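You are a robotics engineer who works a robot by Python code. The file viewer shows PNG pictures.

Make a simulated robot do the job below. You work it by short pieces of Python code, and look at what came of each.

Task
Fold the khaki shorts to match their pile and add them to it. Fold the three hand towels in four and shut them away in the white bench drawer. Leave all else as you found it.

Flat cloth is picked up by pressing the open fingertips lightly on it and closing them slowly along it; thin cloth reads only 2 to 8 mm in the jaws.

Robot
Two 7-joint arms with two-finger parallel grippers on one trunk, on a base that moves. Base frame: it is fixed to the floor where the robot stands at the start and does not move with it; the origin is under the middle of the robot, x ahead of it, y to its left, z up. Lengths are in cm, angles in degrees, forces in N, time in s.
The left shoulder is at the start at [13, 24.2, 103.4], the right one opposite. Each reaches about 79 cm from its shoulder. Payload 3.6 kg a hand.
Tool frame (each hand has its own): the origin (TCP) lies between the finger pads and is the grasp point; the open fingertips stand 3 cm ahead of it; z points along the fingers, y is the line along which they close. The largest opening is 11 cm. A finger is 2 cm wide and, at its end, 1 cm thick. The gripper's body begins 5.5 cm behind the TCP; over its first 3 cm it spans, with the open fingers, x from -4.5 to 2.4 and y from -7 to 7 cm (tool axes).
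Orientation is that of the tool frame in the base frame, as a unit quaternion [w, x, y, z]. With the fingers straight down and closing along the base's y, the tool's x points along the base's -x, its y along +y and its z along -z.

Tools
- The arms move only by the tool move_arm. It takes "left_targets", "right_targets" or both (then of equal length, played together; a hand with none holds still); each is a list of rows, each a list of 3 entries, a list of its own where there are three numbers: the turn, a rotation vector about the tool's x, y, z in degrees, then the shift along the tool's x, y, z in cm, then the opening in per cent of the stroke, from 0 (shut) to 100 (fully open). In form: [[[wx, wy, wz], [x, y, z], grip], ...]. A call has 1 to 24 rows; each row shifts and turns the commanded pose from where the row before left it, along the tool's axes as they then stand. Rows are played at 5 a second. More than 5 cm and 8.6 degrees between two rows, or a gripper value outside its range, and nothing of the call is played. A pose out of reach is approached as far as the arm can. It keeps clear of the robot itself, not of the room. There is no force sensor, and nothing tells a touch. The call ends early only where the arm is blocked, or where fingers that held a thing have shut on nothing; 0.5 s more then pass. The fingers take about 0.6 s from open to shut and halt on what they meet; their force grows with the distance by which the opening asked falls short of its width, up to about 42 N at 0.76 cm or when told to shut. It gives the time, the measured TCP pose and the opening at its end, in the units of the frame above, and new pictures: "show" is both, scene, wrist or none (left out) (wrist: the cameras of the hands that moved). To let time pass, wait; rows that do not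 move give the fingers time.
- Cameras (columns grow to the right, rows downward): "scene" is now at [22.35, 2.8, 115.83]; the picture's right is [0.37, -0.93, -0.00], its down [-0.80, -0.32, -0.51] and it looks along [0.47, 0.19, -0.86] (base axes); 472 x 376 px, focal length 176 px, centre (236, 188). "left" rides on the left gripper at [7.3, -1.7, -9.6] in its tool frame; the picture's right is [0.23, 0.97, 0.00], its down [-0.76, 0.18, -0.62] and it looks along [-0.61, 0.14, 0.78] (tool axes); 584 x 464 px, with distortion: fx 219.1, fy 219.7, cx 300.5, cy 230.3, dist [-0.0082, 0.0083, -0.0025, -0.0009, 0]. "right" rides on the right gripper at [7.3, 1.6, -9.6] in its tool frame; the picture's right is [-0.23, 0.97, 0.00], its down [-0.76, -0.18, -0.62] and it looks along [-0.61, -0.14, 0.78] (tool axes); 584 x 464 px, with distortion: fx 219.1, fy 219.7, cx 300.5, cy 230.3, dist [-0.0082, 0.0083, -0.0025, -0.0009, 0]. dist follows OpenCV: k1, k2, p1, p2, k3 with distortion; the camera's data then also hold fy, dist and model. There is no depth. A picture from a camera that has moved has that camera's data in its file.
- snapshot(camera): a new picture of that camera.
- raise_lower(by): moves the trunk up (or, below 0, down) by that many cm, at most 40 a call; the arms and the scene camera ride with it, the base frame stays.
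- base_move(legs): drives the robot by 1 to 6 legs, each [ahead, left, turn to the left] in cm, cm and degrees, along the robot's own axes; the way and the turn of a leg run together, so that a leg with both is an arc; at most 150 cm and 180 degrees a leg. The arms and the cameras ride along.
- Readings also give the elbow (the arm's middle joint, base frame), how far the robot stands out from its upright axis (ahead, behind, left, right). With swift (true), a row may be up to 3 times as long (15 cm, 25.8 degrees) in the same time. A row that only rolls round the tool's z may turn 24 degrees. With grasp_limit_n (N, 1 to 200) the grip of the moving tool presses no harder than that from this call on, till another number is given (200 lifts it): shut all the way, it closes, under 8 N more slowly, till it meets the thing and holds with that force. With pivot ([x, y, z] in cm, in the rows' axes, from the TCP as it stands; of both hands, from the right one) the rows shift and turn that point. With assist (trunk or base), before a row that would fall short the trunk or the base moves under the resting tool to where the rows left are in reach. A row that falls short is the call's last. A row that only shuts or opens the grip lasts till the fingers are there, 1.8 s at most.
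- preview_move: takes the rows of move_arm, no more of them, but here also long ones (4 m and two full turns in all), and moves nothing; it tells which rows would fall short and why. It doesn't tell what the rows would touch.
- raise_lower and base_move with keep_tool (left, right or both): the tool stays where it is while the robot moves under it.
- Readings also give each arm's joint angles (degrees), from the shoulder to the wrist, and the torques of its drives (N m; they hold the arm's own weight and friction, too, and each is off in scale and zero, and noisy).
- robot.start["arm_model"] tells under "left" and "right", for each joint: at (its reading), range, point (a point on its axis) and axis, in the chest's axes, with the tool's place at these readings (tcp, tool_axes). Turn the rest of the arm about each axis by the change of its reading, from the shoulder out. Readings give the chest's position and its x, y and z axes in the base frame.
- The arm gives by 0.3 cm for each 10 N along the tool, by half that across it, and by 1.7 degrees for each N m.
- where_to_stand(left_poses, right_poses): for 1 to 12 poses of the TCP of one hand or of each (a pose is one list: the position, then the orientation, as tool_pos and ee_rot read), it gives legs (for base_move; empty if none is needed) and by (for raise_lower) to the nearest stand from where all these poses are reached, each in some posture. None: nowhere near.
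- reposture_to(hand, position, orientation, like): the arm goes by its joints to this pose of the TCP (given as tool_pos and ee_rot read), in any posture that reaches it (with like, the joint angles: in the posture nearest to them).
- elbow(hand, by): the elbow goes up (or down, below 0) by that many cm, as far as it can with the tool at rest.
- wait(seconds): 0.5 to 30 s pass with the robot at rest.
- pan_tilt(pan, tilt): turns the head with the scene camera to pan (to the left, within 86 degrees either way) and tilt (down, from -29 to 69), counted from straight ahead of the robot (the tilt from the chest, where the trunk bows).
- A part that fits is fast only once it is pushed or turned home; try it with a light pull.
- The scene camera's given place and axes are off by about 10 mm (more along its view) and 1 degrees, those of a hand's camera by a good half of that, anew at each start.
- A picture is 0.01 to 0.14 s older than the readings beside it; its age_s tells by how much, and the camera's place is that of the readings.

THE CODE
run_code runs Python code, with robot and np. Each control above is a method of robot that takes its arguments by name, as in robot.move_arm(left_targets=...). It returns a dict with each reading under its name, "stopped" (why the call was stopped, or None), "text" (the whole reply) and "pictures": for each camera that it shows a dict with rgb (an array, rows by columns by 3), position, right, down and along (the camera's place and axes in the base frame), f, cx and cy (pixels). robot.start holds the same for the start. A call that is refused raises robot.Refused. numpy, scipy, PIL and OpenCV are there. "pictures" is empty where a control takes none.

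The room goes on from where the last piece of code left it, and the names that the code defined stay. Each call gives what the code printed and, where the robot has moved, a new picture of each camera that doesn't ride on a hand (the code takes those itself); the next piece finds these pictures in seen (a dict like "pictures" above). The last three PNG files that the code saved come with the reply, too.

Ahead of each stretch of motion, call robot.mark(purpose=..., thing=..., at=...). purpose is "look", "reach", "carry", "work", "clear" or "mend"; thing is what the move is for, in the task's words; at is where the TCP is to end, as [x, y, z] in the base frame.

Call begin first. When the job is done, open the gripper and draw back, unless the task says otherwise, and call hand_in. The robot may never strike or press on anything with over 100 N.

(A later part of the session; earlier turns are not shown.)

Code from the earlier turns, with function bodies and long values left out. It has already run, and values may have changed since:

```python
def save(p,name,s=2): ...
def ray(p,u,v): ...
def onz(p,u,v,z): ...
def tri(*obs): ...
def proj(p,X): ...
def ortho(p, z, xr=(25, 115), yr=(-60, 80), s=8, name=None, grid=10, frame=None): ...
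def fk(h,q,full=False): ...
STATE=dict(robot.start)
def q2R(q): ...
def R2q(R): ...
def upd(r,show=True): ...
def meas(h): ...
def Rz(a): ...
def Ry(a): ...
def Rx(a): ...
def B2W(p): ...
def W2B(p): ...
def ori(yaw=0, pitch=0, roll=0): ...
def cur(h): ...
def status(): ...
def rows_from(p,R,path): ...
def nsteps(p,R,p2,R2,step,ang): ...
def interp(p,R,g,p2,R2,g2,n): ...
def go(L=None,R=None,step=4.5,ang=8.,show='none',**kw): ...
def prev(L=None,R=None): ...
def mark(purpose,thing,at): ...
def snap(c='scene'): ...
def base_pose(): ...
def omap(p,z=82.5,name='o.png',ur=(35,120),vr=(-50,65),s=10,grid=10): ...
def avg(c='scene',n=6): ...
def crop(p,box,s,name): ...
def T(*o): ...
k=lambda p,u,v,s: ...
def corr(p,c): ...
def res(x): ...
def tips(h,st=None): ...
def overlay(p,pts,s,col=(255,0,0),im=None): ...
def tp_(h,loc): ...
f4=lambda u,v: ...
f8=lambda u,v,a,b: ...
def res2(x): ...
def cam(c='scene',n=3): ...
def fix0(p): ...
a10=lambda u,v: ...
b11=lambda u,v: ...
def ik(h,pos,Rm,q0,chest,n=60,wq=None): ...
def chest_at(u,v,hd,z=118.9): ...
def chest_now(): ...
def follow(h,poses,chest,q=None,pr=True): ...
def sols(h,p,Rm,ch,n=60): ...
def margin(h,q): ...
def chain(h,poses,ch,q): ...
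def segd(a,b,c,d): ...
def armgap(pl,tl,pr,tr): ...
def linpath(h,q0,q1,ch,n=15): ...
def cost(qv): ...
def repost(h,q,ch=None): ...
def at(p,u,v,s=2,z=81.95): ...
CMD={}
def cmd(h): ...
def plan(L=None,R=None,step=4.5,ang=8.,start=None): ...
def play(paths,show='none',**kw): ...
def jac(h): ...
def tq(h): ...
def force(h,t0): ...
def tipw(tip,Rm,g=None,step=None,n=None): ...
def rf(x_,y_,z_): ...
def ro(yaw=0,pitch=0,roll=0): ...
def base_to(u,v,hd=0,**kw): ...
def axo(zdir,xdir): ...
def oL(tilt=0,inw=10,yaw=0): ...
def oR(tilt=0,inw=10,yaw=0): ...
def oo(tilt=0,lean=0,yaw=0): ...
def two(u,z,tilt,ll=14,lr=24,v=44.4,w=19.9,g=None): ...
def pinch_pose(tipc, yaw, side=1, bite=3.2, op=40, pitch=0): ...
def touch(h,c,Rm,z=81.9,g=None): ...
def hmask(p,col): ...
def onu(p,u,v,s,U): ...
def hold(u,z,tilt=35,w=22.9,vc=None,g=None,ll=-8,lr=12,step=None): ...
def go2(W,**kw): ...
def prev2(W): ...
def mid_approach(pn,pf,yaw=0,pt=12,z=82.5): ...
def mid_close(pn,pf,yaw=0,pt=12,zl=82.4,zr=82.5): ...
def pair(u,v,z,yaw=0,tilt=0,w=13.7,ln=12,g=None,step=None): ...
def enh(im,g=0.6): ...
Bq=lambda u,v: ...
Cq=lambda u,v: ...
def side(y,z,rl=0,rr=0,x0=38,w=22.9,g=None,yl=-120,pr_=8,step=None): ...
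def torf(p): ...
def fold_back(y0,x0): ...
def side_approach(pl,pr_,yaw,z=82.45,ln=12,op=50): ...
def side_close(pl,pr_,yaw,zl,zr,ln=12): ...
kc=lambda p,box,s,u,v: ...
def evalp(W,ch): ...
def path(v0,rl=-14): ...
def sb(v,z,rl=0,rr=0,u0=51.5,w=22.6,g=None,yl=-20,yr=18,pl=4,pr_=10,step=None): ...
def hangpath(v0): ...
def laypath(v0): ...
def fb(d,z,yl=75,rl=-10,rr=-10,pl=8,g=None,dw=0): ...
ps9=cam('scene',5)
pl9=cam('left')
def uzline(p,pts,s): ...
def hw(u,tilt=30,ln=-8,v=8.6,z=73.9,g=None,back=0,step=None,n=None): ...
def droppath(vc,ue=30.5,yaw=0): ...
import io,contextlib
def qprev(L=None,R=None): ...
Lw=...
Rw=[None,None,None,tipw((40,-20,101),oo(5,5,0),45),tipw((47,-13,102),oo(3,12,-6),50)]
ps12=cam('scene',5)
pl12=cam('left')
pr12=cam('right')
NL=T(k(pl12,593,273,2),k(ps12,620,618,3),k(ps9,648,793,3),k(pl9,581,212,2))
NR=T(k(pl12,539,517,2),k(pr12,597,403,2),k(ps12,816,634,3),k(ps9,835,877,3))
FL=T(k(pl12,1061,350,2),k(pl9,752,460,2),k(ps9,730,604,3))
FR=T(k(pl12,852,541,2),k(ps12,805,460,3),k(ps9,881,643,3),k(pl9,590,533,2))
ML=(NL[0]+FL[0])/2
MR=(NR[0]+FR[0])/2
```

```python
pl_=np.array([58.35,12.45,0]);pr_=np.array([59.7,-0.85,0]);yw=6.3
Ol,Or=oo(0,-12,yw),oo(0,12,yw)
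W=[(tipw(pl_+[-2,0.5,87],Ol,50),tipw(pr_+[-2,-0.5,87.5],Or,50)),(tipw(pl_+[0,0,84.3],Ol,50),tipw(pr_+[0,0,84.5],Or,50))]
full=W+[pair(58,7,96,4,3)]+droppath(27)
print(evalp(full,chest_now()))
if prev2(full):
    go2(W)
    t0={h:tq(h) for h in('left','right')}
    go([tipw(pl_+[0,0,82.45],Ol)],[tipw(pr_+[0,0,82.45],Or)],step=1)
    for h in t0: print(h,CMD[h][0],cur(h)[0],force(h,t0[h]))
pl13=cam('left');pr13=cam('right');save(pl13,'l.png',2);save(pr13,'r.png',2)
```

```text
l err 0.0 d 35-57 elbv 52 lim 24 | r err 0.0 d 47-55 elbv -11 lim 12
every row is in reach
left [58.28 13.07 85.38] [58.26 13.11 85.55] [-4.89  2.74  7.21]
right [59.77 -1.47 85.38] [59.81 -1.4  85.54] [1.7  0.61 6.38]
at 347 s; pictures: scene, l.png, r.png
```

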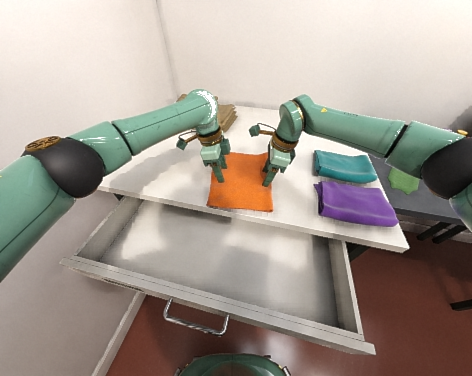

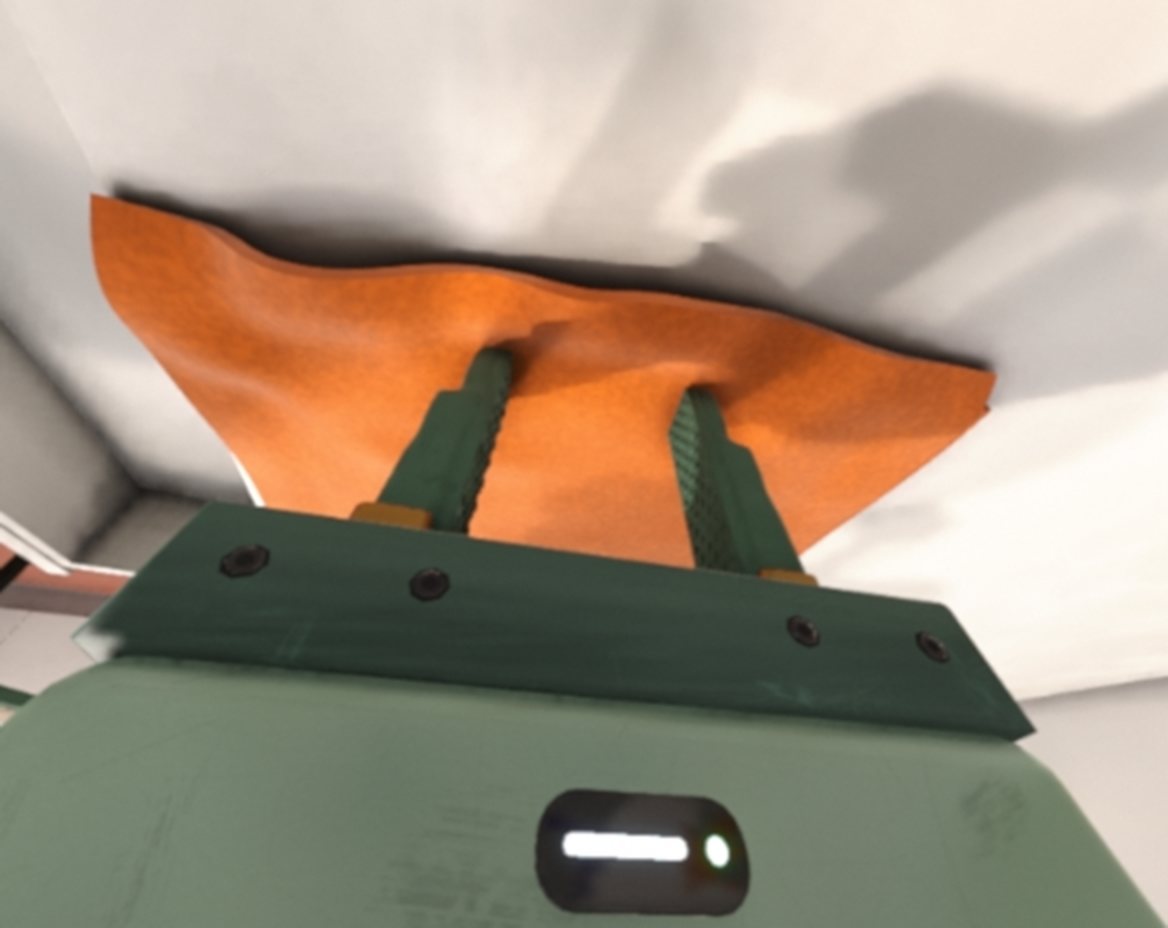

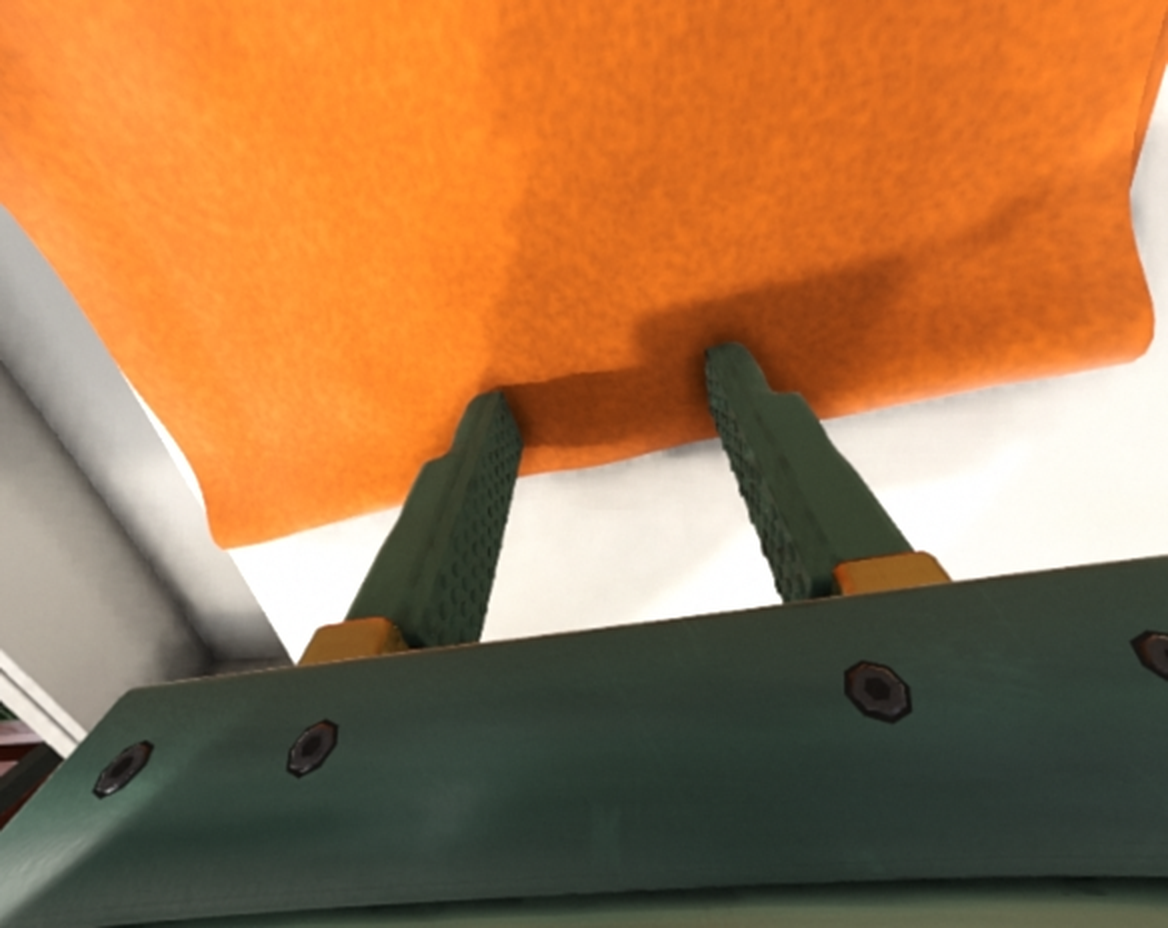

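```python
mark('work','orange hand towel',(57,14,99))
ok=side_close(pl_,pr_,yw,82.42,82.45)
if ok:
    go2([pair(59,5.8,87,yw,0,13.3),pair(56,8,96.5,3,3,13.3)],step=3.5)
status()
pl13=cam('left');pr13=cam('right');save(pl13,'l.png',2);save(pr13,'r.png',2)
ps13=cam('scene');save(ps13,'s.png',3)
```

```text
0.86 0.79
left p [55.47 15.32 99.32] z [ 0.06 -0.21 -0.98] y [1.   0.06 0.05] w 0.84 q [111.1, 16.1, -83.1, 64.8, 135.8, -110.9, -14.1] elb [ 29.83  33.56 112.5 ]
right p [56.3   0.76 99.27] z [ 0.03  0.21 -0.98] y [1.   0.05 0.05] w 0.77 q [115.6, 23.4, -90.0, 79.6, -109.7, 101.4, -55.0] elb [ 43.01 -29.04 114.29]
base [-3.9  -5.37] 12.6 chest [  5.07  -3.06 108.98] out [68.0, 30.0, 37.0, 41.0] t 351.8
at 353 s; pictures: scene, l.png, r.png, s.png
```

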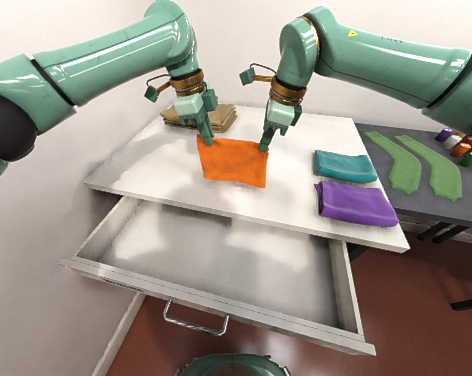

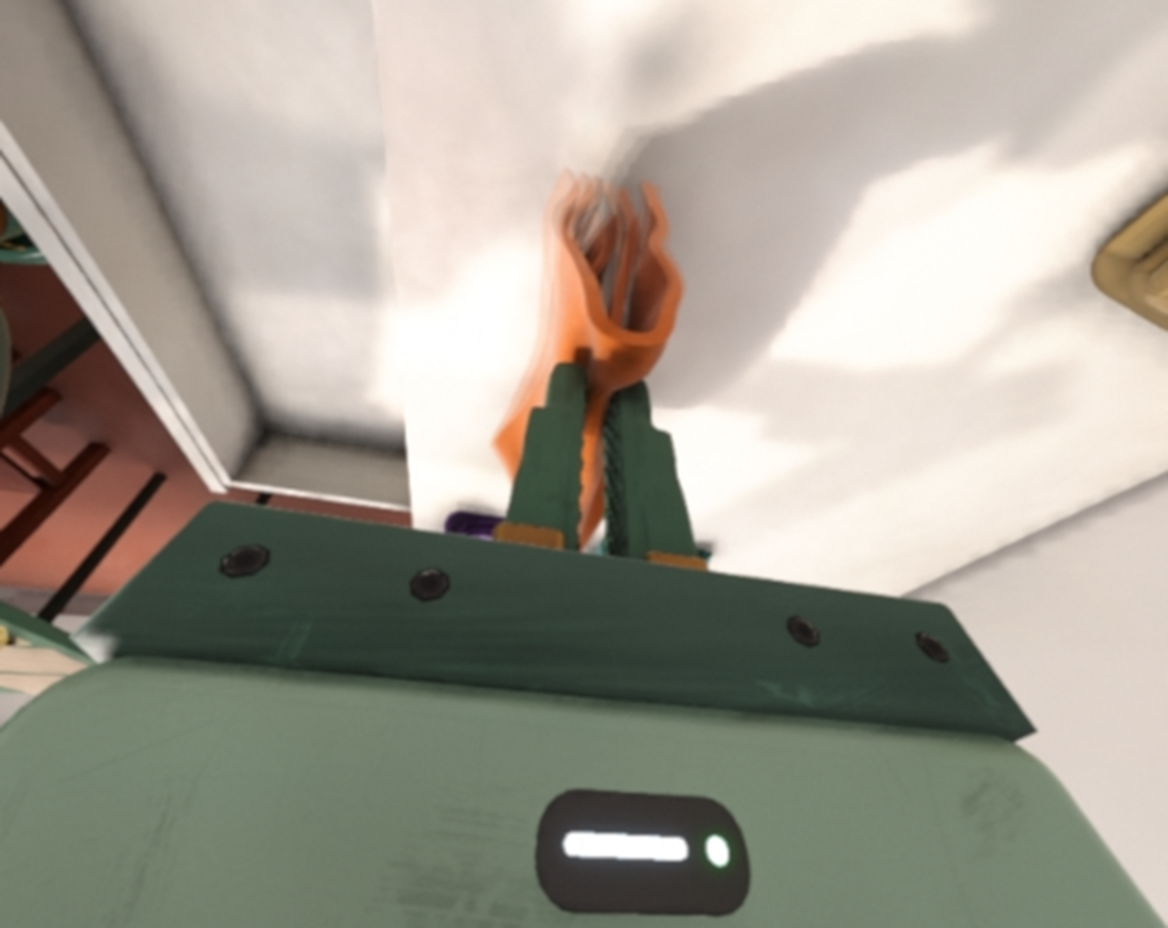

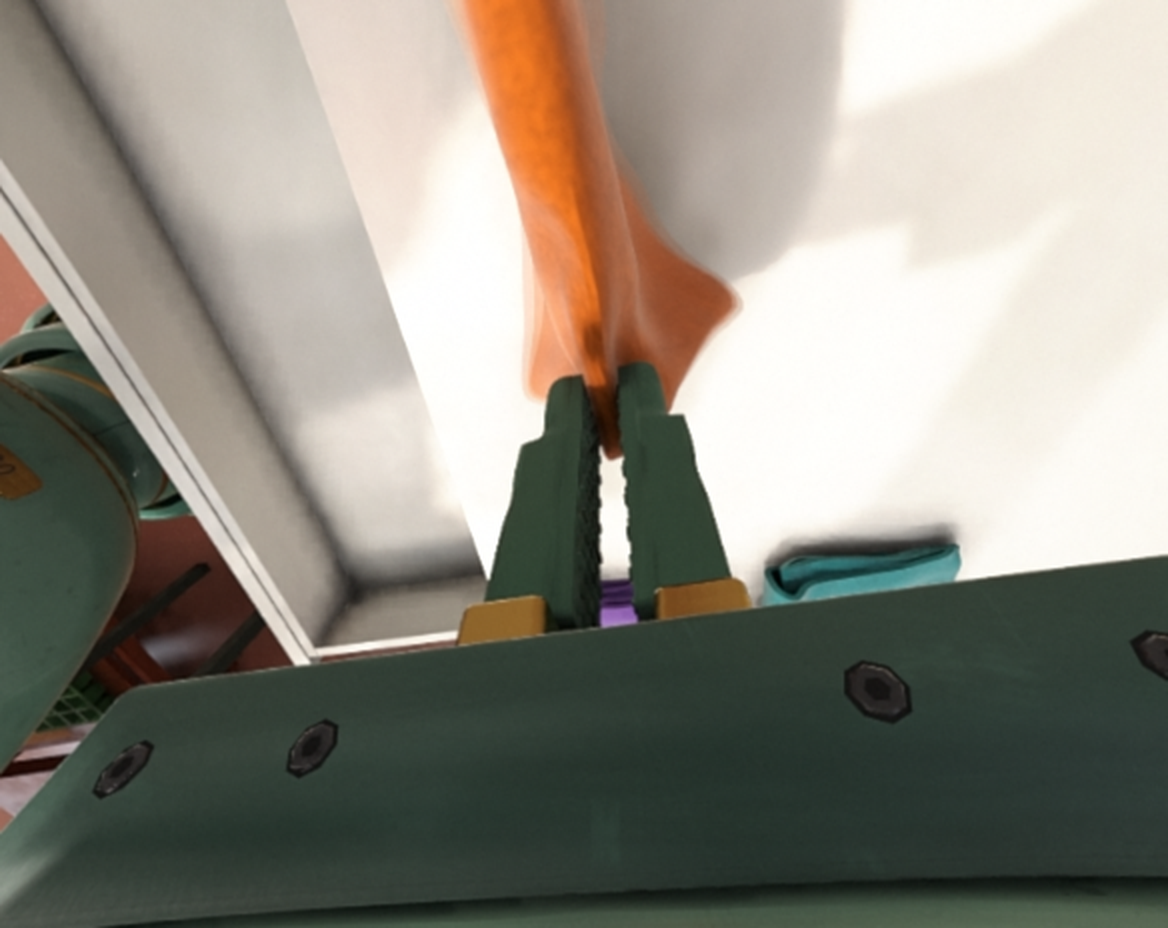

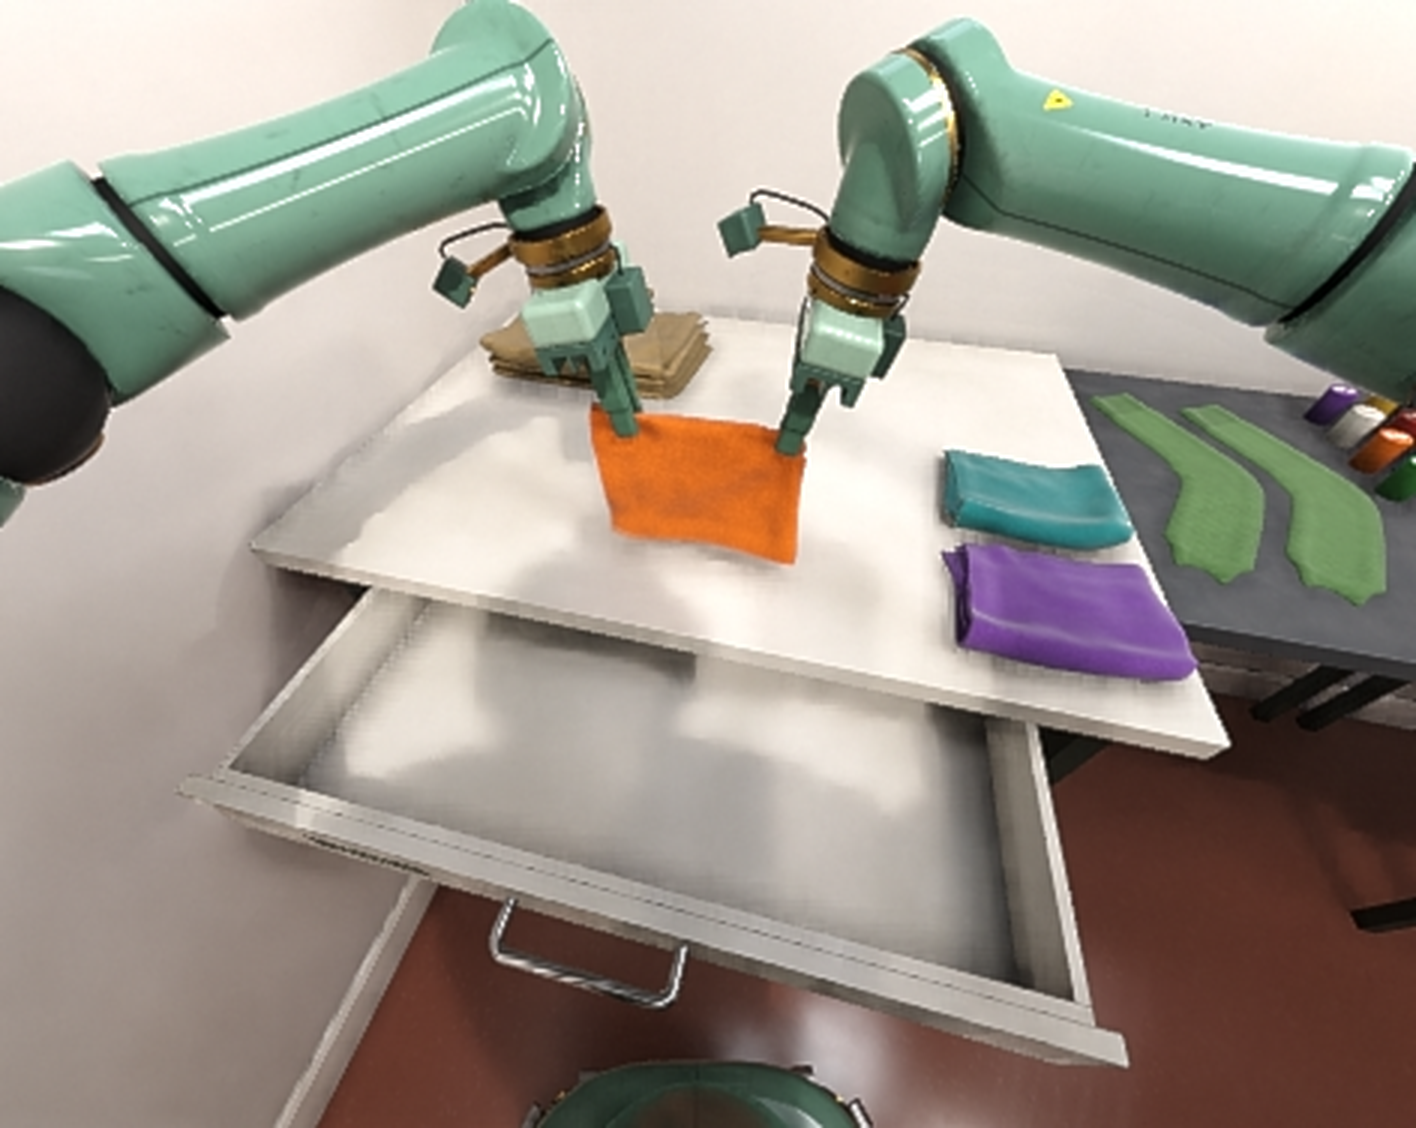

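```python
def pr2(u,v,z,tilt=5,w=13.3,ll=-4,lr=14,yaw=0,g=None,step=None):
    c=np.array([u,v,z],float);d=Rz(yaw)@np.array([0,w/2,0])
    return tipw(c+d,oo(tilt,ll,yaw),g,step),tipw(c-d,oo(tilt,lr,yaw),g,step)
def droppath(vc,ue=30.5,**k_):
    return [pr2(ue+20,vc,95.5,3,**k_),pr2(ue+14,vc,89.5,6,**k_),pr2(ue+8.5,vc,82,6,**k_),pr2(ue+4.5,vc,76.5,6,**k_),pr2(ue,vc,73.2,5,**k_)]
W=droppath(26.3)
follow('left',[w[0][:2] for w in W],chest_now());follow('right',[w[1][:2] for w in W],chest_now())
# the wall, from the foot of the wall and the bench end
print([at(ps13,x,y,3,81.8).round(1) for x,y in [(251,543),(480,345)]])
print('wall foot',[at(ps13,x,y,3,0).round(1) for x,y in [(437,885),(312,1120)]],'skirting top',[at(ps13,x,y,3,8).round(1) for x,y in [(410,880),(278,1120)]])
```

```text
left [50.34 33.16 98.49] err 0.0 [ 111.   39.  -83.   77.  135. -120.  -24.] elb [ 23.  44. 112.] sh-wr 50.6
left [44.19 33.16 92.48] err 0.0 [ 102.   53.  -82.  100.  124. -108.  -21.] elb [ 17.  48. 108.] sh-wr 43.1
left [38.69 33.16 84.98] err 0.0 [ 91.  61. -83. 113. 112. -98. -22.] elb [ 12.  50. 105.] sh-wr 38.1
left [34.69 33.16 79.48] err 0.0 [ 83.  66. -85. 119. 101. -89. -23.] elb [  9.  51. 103.] sh-wr 35.6
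left [30.24 33.16 76.18] err 0.0 [ 77.  71. -87. 124.  93. -83. -23.] elb [  6.  51. 103.] sh-wr 33.2
right [50.35 18.92 98.41] err 0.0 [ 114.   -7.  -88.   57. -112.   98.  -43.] elb [ 40. -13. 114.] sh-wr 55.5
right [44.2  18.92 92.39] err 0.0 [ 108.   -3.  -91.   78. -120.   91.  -23.] elb [ 41. -15. 111.] sh-wr 50.4
right [38.7  18.92 84.89] err 0.0 [ 101.   -4.  -96.   87. -128.   86.   -9.] elb [ 41. -14. 106.] sh-wr 47.6
right [34.7  18.92 79.39] err 0.0 [  95.   -7. -101.   90. -134.   83.   -0.] elb [ 40. -13. 103.] sh-wr 46.6
right [30.25 18.92 76.1 ] err 0.0 [  91.   -9. -104.   92. -139.   82.    7.] elb [ 39. -12. 101.] sh-wr 45.9
[array([45.4, 55.3, 81.8]), array([93. , 55. , 81.8])]
wall foot [array([29.1, 55.8,  0. ]), array([-4.6, 56.8,  0. ])] skirting top [array([27.9, 57.5,  8. ]), array([-4.3, 58. ,  8. ])]
at 353 s; pictures: none, as the robot has not moved
```

```python
def swivel(h,by,q=None,ch=None):
    ch=ch or chest_now();q=np.array(STATE[h+'_joint angles'] if q is None else q,float)
    pp,RR,pts,ax=fk(h,q,True);P=ch[1]@pp+ch[0];Rm=ch[1]@RR;z0=(ch[1]@pts[3])[2]
    for i in range(200):
        pp,RR,pts,ax=fk(h,q,True);z=(ch[1]@pts[3])[2]
        if (z-z0)/by>=1: break
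        J=np.r_[np.cross(ax,pp-pts).T,20*ax.T];n=np.linalg.svd(J)[2][-1]
        z2=(ch[1]@fk(h,q+n,True)[2][3])[2];q=q+n*np.sign((z2-z)*by)
        q,_,_=ik(h,P,Rm,q,ch)
    return q
for by in (5,8,-10):
    q=swivel('left',by);print(by,q.round())
    follow('left',[w[0][:2] for w in W],chest_now(),q)
```

```text
5 [ 123.   15. -105.   65.  147.  -95.  -26.]
left [50.34 33.16 98.49] err 0.0 [ 126.   38. -109.   77.  142. -102.  -36.] elb [ 22.  43. 117.] sh-wr 50.6
left [44.19 33.16 92.48] err 0.0 [ 124.   51. -111.  100.  127.  -89.  -31.] elb [ 17.  48. 115.] sh-wr 43.1
left [38.69 33.16 84.98] err 0.0 [ 117.   59. -115.  113.  113.  -80.  -28.] elb [ 13.  50. 111.] sh-wr 38.1
left [34.69 33.16 79.48] err 0.0 [ 110.   64. -118.  119.  100.  -73.  -26.] elb [ 11.  51. 109.] sh-wr 35.6
left [30.24 33.16 76.18] err 0.0 [ 106.   68. -121.  124.   92.  -70.  -24.] elb [  9.  51. 107.] sh-wr 33.2
8 [ 130.   13. -119.   65.  157.  -87.  -33.]
left [50.34 33.16 98.49] err 0.0 [ 134.   34. -125.   77.  148.  -91.  -44.] elb [ 21.  42. 121.] sh-wr 50.6
left [44.19 33.16 92.48] err 0.0 [ 136.   46. -129.  100.  131.  -77.  -38.] elb [ 17.  46. 119.] sh-wr 43.1
left [38.69 33.16 84.98] err 0.0 [ 132.   54. -134.  113.  115.  -67.  -33.] elb [ 14.  48. 116.] sh-wr 38.1
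left [34.69 33.16 79.48] err 0.0 [ 126.   57. -138.  119.  101.  -60.  -29.] elb [ 13.  50. 113.] sh-wr 35.6
left [30.24 33.16 76.18] err 0.0 [ 123.   62. -142.  124.   91.  -58.  -24.] elb [ 11.  51. 112.] sh-wr 33.2
-10 [  89.    3.  -35.   65.  129. -164.   18.]
left [50.34 33.16 98.49] err 0.0 [  89.   31.  -45.   77.  141. -162.    5.] elb [ 25.  41. 103.] sh-wr 50.6
left [44.19 33.16 92.48] err 0.0 [  71.   39.  -35.  100.  135. -157.    6.] elb [19. 44. 97.] sh-wr 43.1
left [38.69 33.16 84.98] err 0.0 [  49.   40.  -23.  113.  124. -155.    2.] elb [13. 43. 90.] sh-wr 38.1
left [34.69 33.16 79.48] err 0.0 [  32.   35.  -12.  119.  113. -155.   -5.] elb [ 8. 40. 85.] sh-wr 35.6
left [30.24 33.16 76.18] err 0.0 [  19.   31.   -5.  124.  107. -155.  -11.] elb [ 3. 38. 82.] sh-wr 33.2
at 353 s; pictures: none, as the robot has not moved
```

```python
W=[pr2(55,14,96.5,3)]+droppath(26.3)
for bp in [(-4,-9,22),(-4,-10,26),(-4,-11,28),(-3,-10,24),(-3,-12,30)]:
    print(bp,evalp(W,chest_at(*bp,109)))
for by in (-5,-7):
    q=swivel('left',by);print(by,q.round())
    follow('left',[w[0][:2] for w in W],chest_now(),q)
```

```text
(-4, -9, 22) l err 0.0 d 38-58 elbv 47 lim 27 | r err 0.0 d 46-54 elbv -11 lim 18
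(-4, -10, 26) l err 0.0 d 40-60 elbv 46 lim 16 | r err 0.0 d 45-53 elbv -11 lim 22
(-4, -11, 28) l err 13.7 d 60-60 elbv 29 lim 2 | r err 0.0 d 45-53 elbv -10 lim 22
(-3, -10, 24) l err 0.0 d 39-58 elbv 46 lim 26 | r err 0.0 d 46-54 elbv -11 lim 18
(-3, -12, 30) l err 13.4 d 60-60 elbv 29 lim 2 | r err 0.0 d 45-53 elbv -10 lim 22
-5 [ 100.   12.  -61.   65.  128. -130.   -3.]
left [54.84 20.86 99.49] err 0.0 [ 101.   17.  -63.   67.  130. -137.   -5.] elb [ 30.  34. 108.] sh-wr 53.4
left [50.34 33.16 98.49] err 0.0 [  97.   36.  -60.   77.  134. -141.  -11.] elb [ 24.  43. 106.] sh-wr 50.6
left [44.19 33.16 92.48] err 0.0 [  82.   47.  -54.  100.  126. -131.  -10.] elb [ 18.  47. 101.] sh-wr 43.1
left [38.69 33.16 84.98] err 0.0 [  65.   55.  -49.  113.  113. -120.  -14.] elb [12. 48. 97.] sh-wr 38.1
left [34.69 33.16 79.48] err 0.0 [  51.   59.  -45.  119.  102. -111.  -19.] elb [ 8. 49. 95.] sh-wr 35.6
left [30.24 33.16 76.18] err 0.0 [  41.   64.  -44.  124.   95. -102.  -22.] elb [ 4. 49. 96.] sh-wr 33.2
-7 [  95.   10.  -52.   65.  126. -140.    2.]
left [54.84 20.86 99.49] err 0.0 [  97.   15.  -55.   67.  130. -147.    1.] elb [ 30.  33. 106.] sh-wr 53.4
left [50.34 33.16 98.49] err 0.0 [  92.   33.  -51.   77.  136. -151.   -4.] elb [ 24.  42. 105.] sh-wr 50.6
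left [44.19 33.16 92.48] err 0.0 [  75.   43.  -43.  100.  129. -143.   -3.] elb [18. 45. 99.] sh-wr 43.1
left [38.69 33.16 84.98] err 0.0 [  55.   48.  -34.  113.  117. -136.   -8.] elb [12. 46. 93.] sh-wr 38.1
left [34.69 33.16 79.48] err 0.0 [  39.   49.  -27.  119.  105. -129.  -15.] elb [ 7. 46. 90.] sh-wr 35.6
left [30.24 33.16 76.18] err 0.0 [  26.   52.  -22.  124.   98. -123.  -20.] elb [ 2. 46. 89.] sh-wr 33.2
at 353 s; pictures: none, as the robot has not moved
```

```python
mark('carry','orange hand towel',(30.5,33,76))
r=base_to(-3,-10,24);print(r['stopped']);status()
W=droppath(26.3)
print(evalp(W,chest_now()))
if prev2(W):
    go2(W[:3],step=3.5)
status()
pl14=cam('left');pr14=cam('right');save(pl14,'l.png',2);save(pr14,'r.png',2)
ps14=cam('scene');save(ps14,'s.png',3)
```

```text
None
left p [51.23 21.95 99.31] z [ 0.09 -0.19 -0.98] y [0.97 0.25 0.05] w 0.84 q [111.1, 16.1, -83.1, 64.8, 135.8, -110.9, -14.3] elb [ 22.43  34.8  112.51]
right p [54.95  7.91 99.21] z [-0.    0.21 -0.98] y [0.97 0.24 0.05] w 0.75 q [115.5, 23.4, -90.0, 79.6, -109.9, 101.2, -54.5] elb [ 47.73 -23.99 114.3 ]
base [-2.9  -9.68] 24.6 chest [  5.4   -5.96 108.98] out [68.0, 29.0, 37.0, 41.0] t 354.5
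l err 0.0 d 39-56 elbv 47 lim 31 | r err 0.0 d 45-53 elbv -10 lim 19
every row is in reach
left p [38.67 33.15 84.93] z [ 0.11 -0.07 -0.99] y [0.99 0.   0.11] w 0.84 q [90.8, 46.2, -79.9, 98.8, 113.2, -101.7, -31.4] elb [  9.62  45.06 103.5 ]
right p [38.66 18.91 84.91] z [ 0.1   0.24 -0.96] y [0.99 0.   0.11] w 0.75 q [101.1, 3.2, -95.9, 91.2, -130.2, 87.6, -1.5] elb [ 45.03 -13.16 106.51]
base [-2.9  -9.68] 24.6 chest [  5.39  -5.93 108.98] out [61.0, 29.0, 52.0, 30.0] t 357.1
at 358 s; pictures: scene, l.png, r.png, s.png
```

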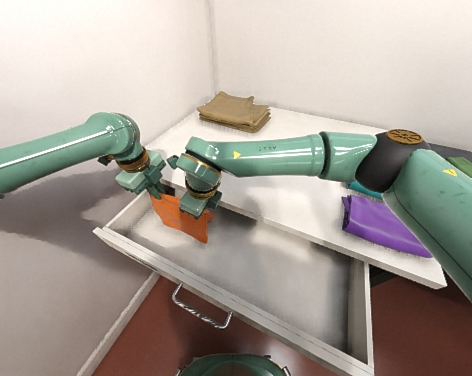

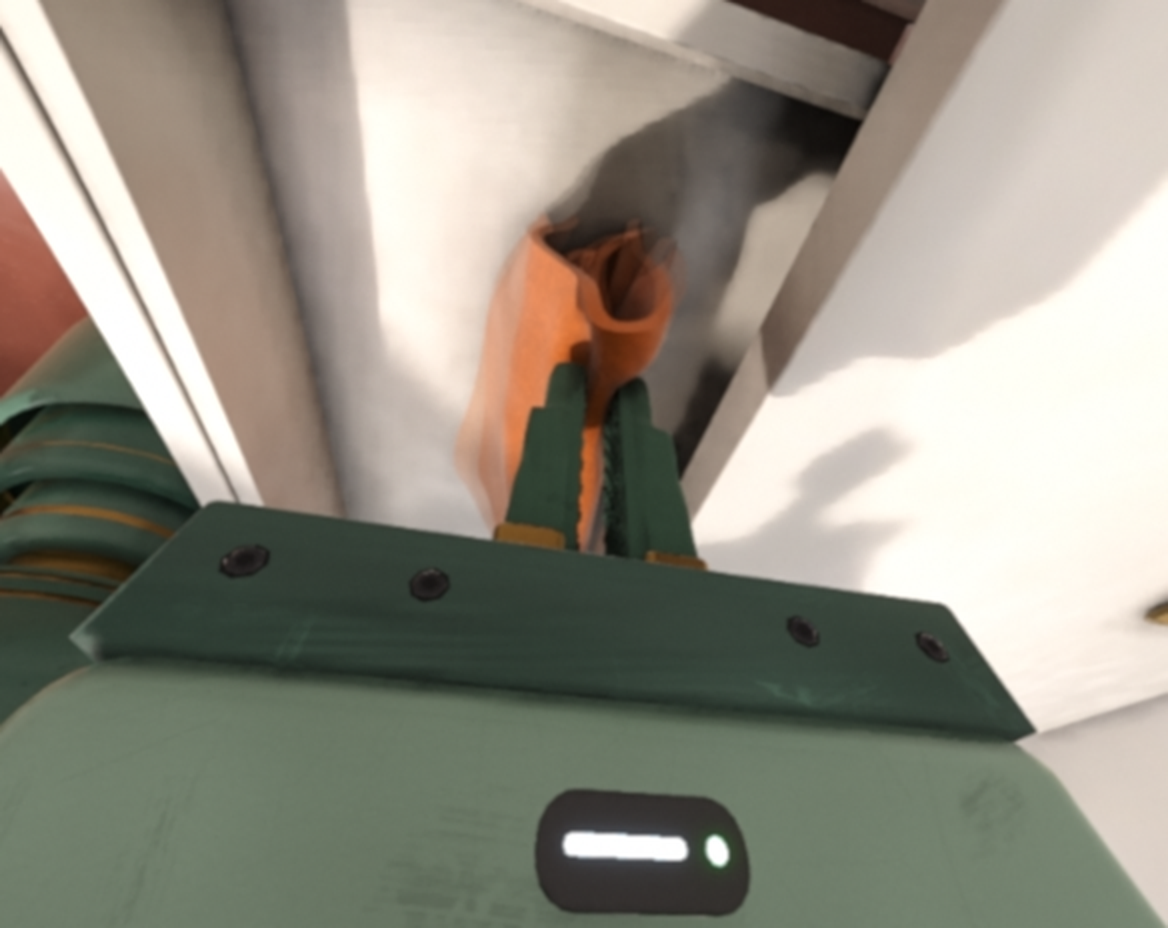

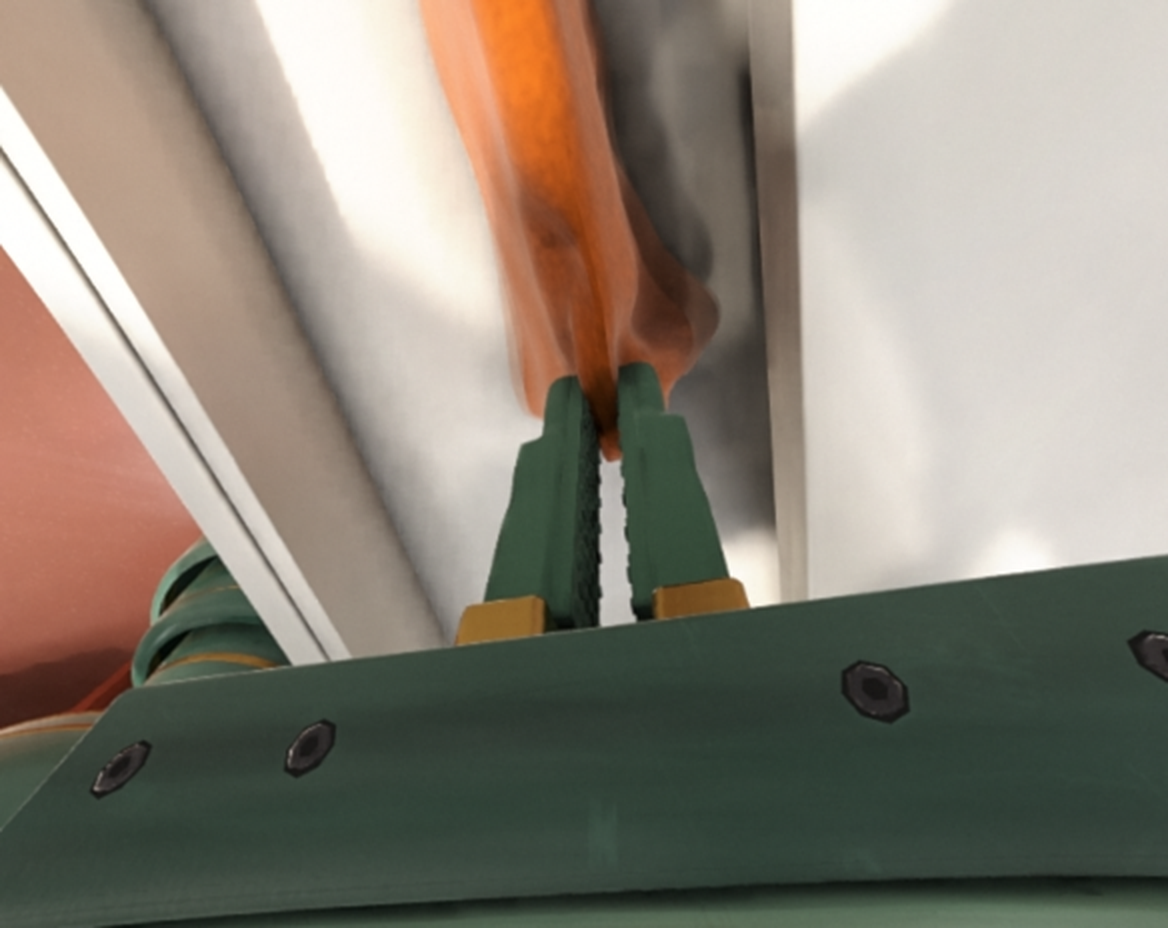

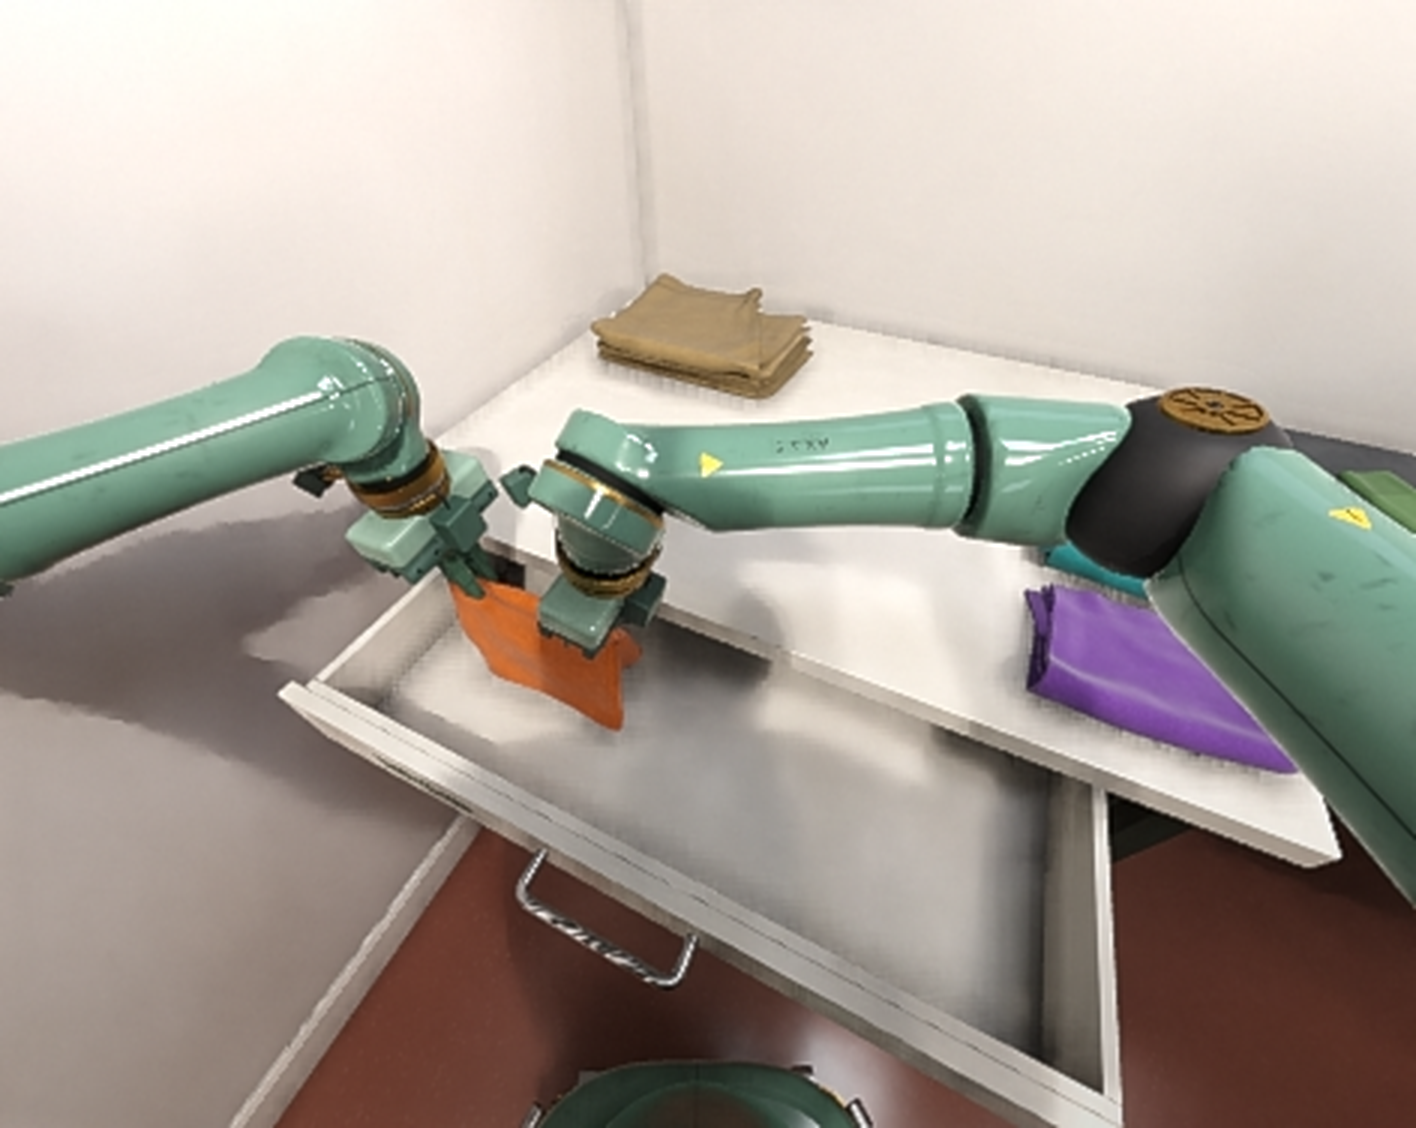

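```python
pl14=cam('left');pr14=cam('right');ps14=cam('scene',4)
enh(crop(pl14,(200,80,400,280),5,'c1.png'),0.9).save('c1.png')
enh(crop(pr14,(200,60,400,260),5,'c2.png'),0.9).save('c2.png')
enh(crop(ps14,(130,175,235,260),10,'c3.png'),0.9).save('c3.png')
```

```text
at 359 s; pictures: c1.png, c2.png, c3.png
```

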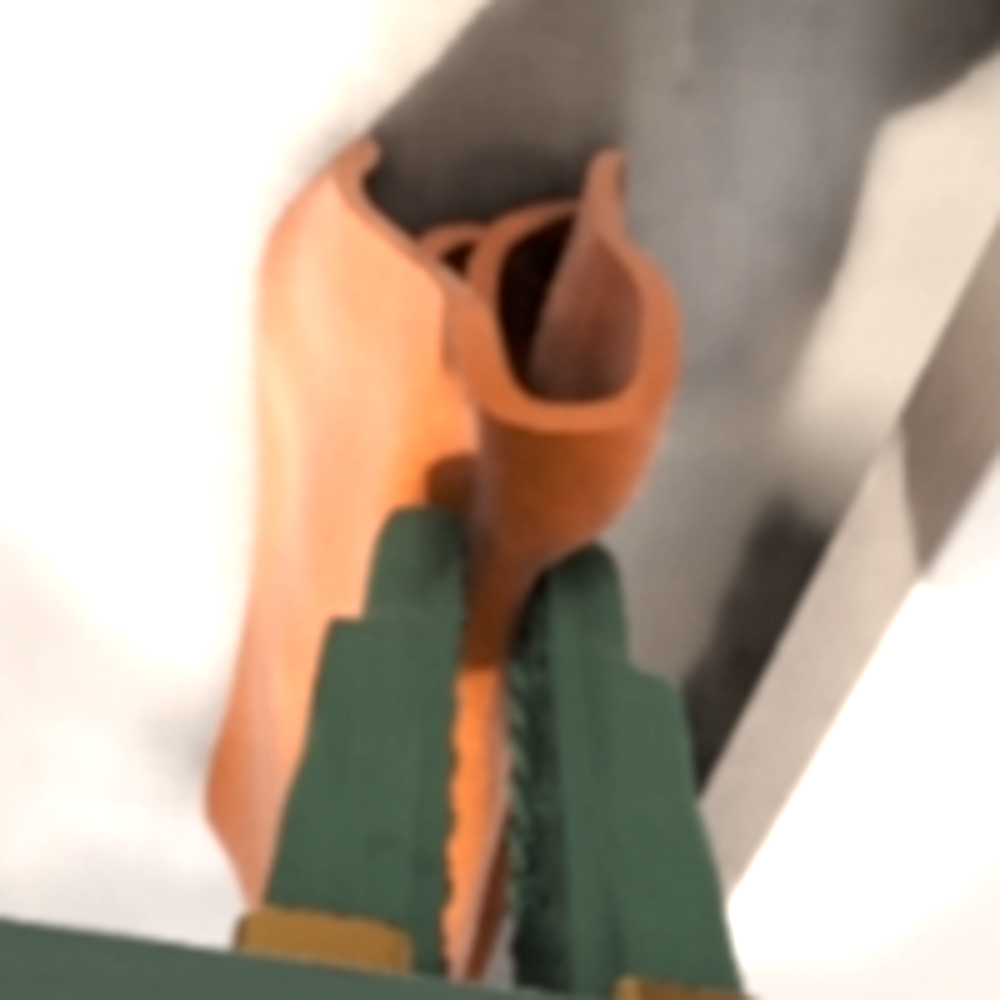

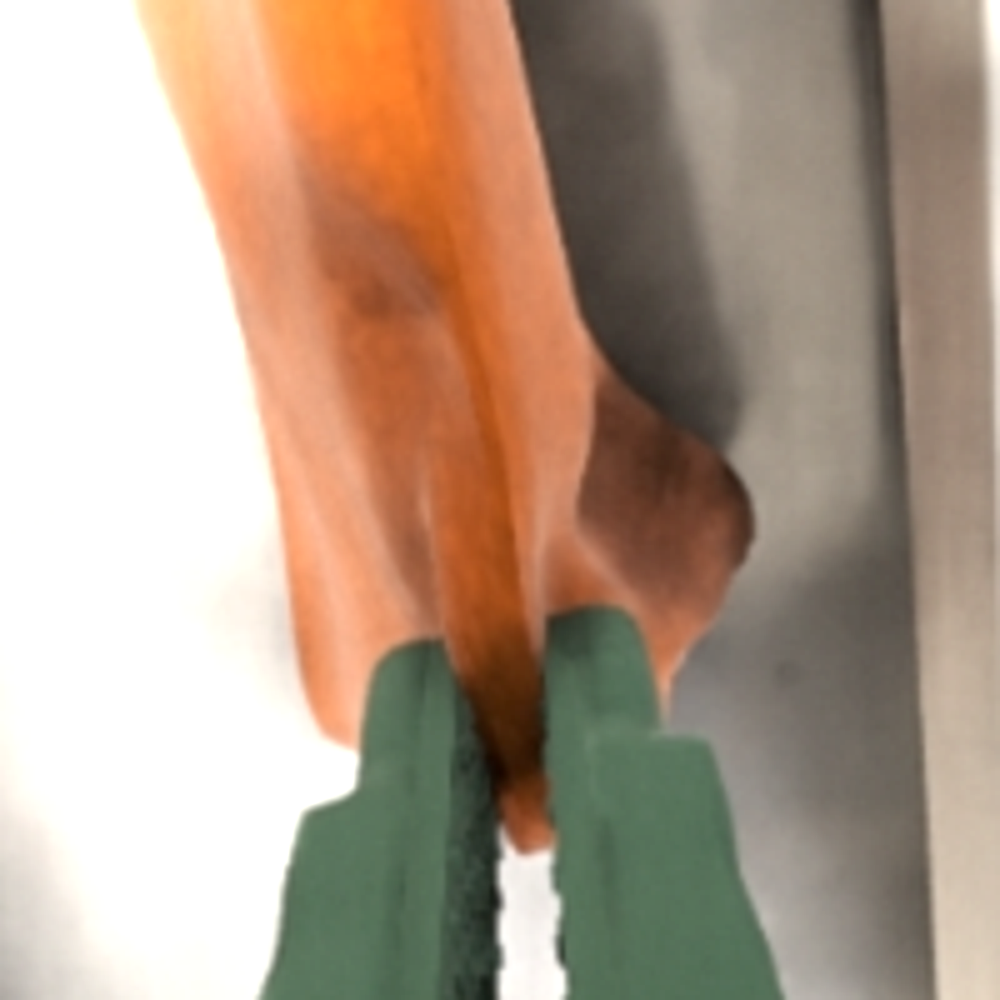

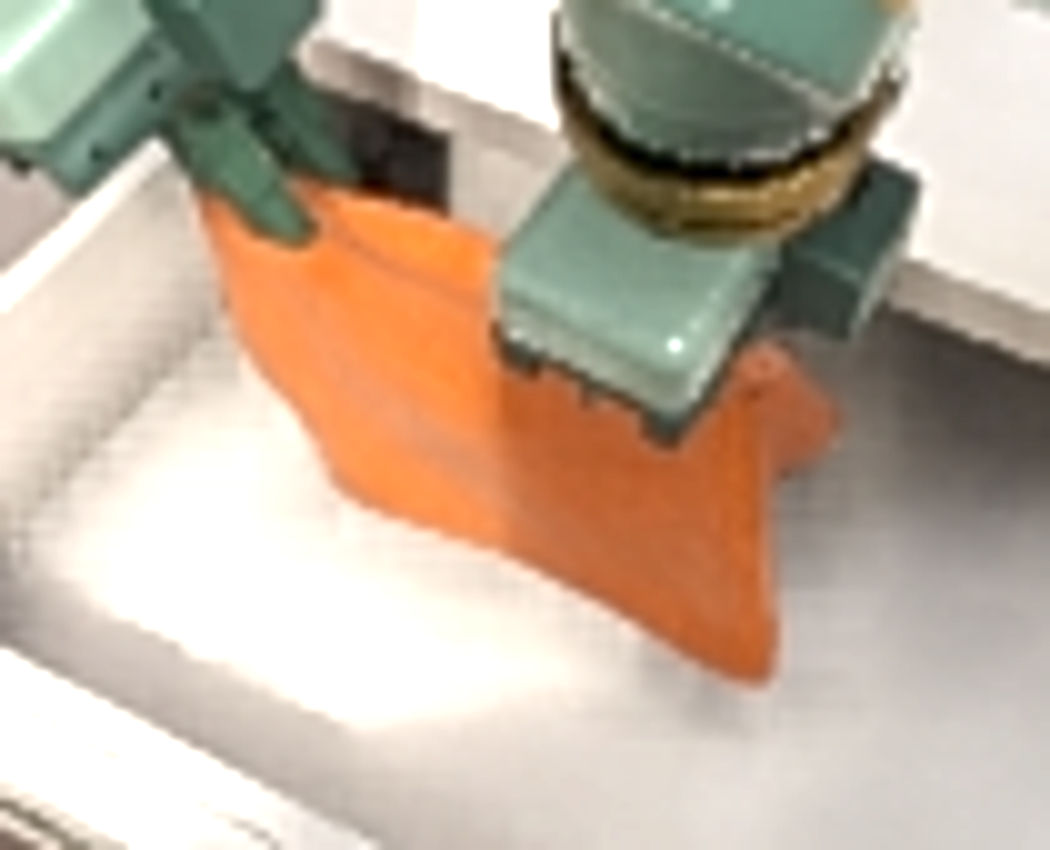

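```python
def overedge(vc,ue=31.3,**k_):
    return [pr2(50.5,vc,91.3,14,**k_),pr2(45.5,vc,87,12,**k_),pr2(41.5,vc,83.3,8,**k_),pr2(39.5,vc,79,6,**k_),pr2(37.5,vc,75.8,6,**k_),pr2(34,vc,74,5,**k_),pr2(ue,vc,73.3,5,**k_)]
vc=26.3
Wup=[pr2(40.5,vc,91,8,lr=12),pr2(46,vc,95.5,12,lr=12),pr2(57,vc,95,20,lr=12),pr2(55.5,vc,93,18,lr=12)]
W=overedge(vc,lr=12)
print(evalp(Wup+W,chest_now()))
mark('mend','orange hand towel',(56,33,98))
if prev2(Wup+W):
    go2(Wup[:3])
    mark('carry','orange hand towel',(31,33,76))
    go2(Wup[3:]+W[:2],step=3)
pl15=cam('left');pr15=cam('right');save(pl15,'l.png',2);save(pr15,'r.png',2)
ps15=cam('scene');save(ps15,'s.png',3)
```

```text
l err 0.0 d 39-56 elbv 46 lim 34 | r err 0.0 d 46-54 elbv -10 lim 19
every row is in reach
at 362 s; pictures: scene, l.png, r.png, s.png
```

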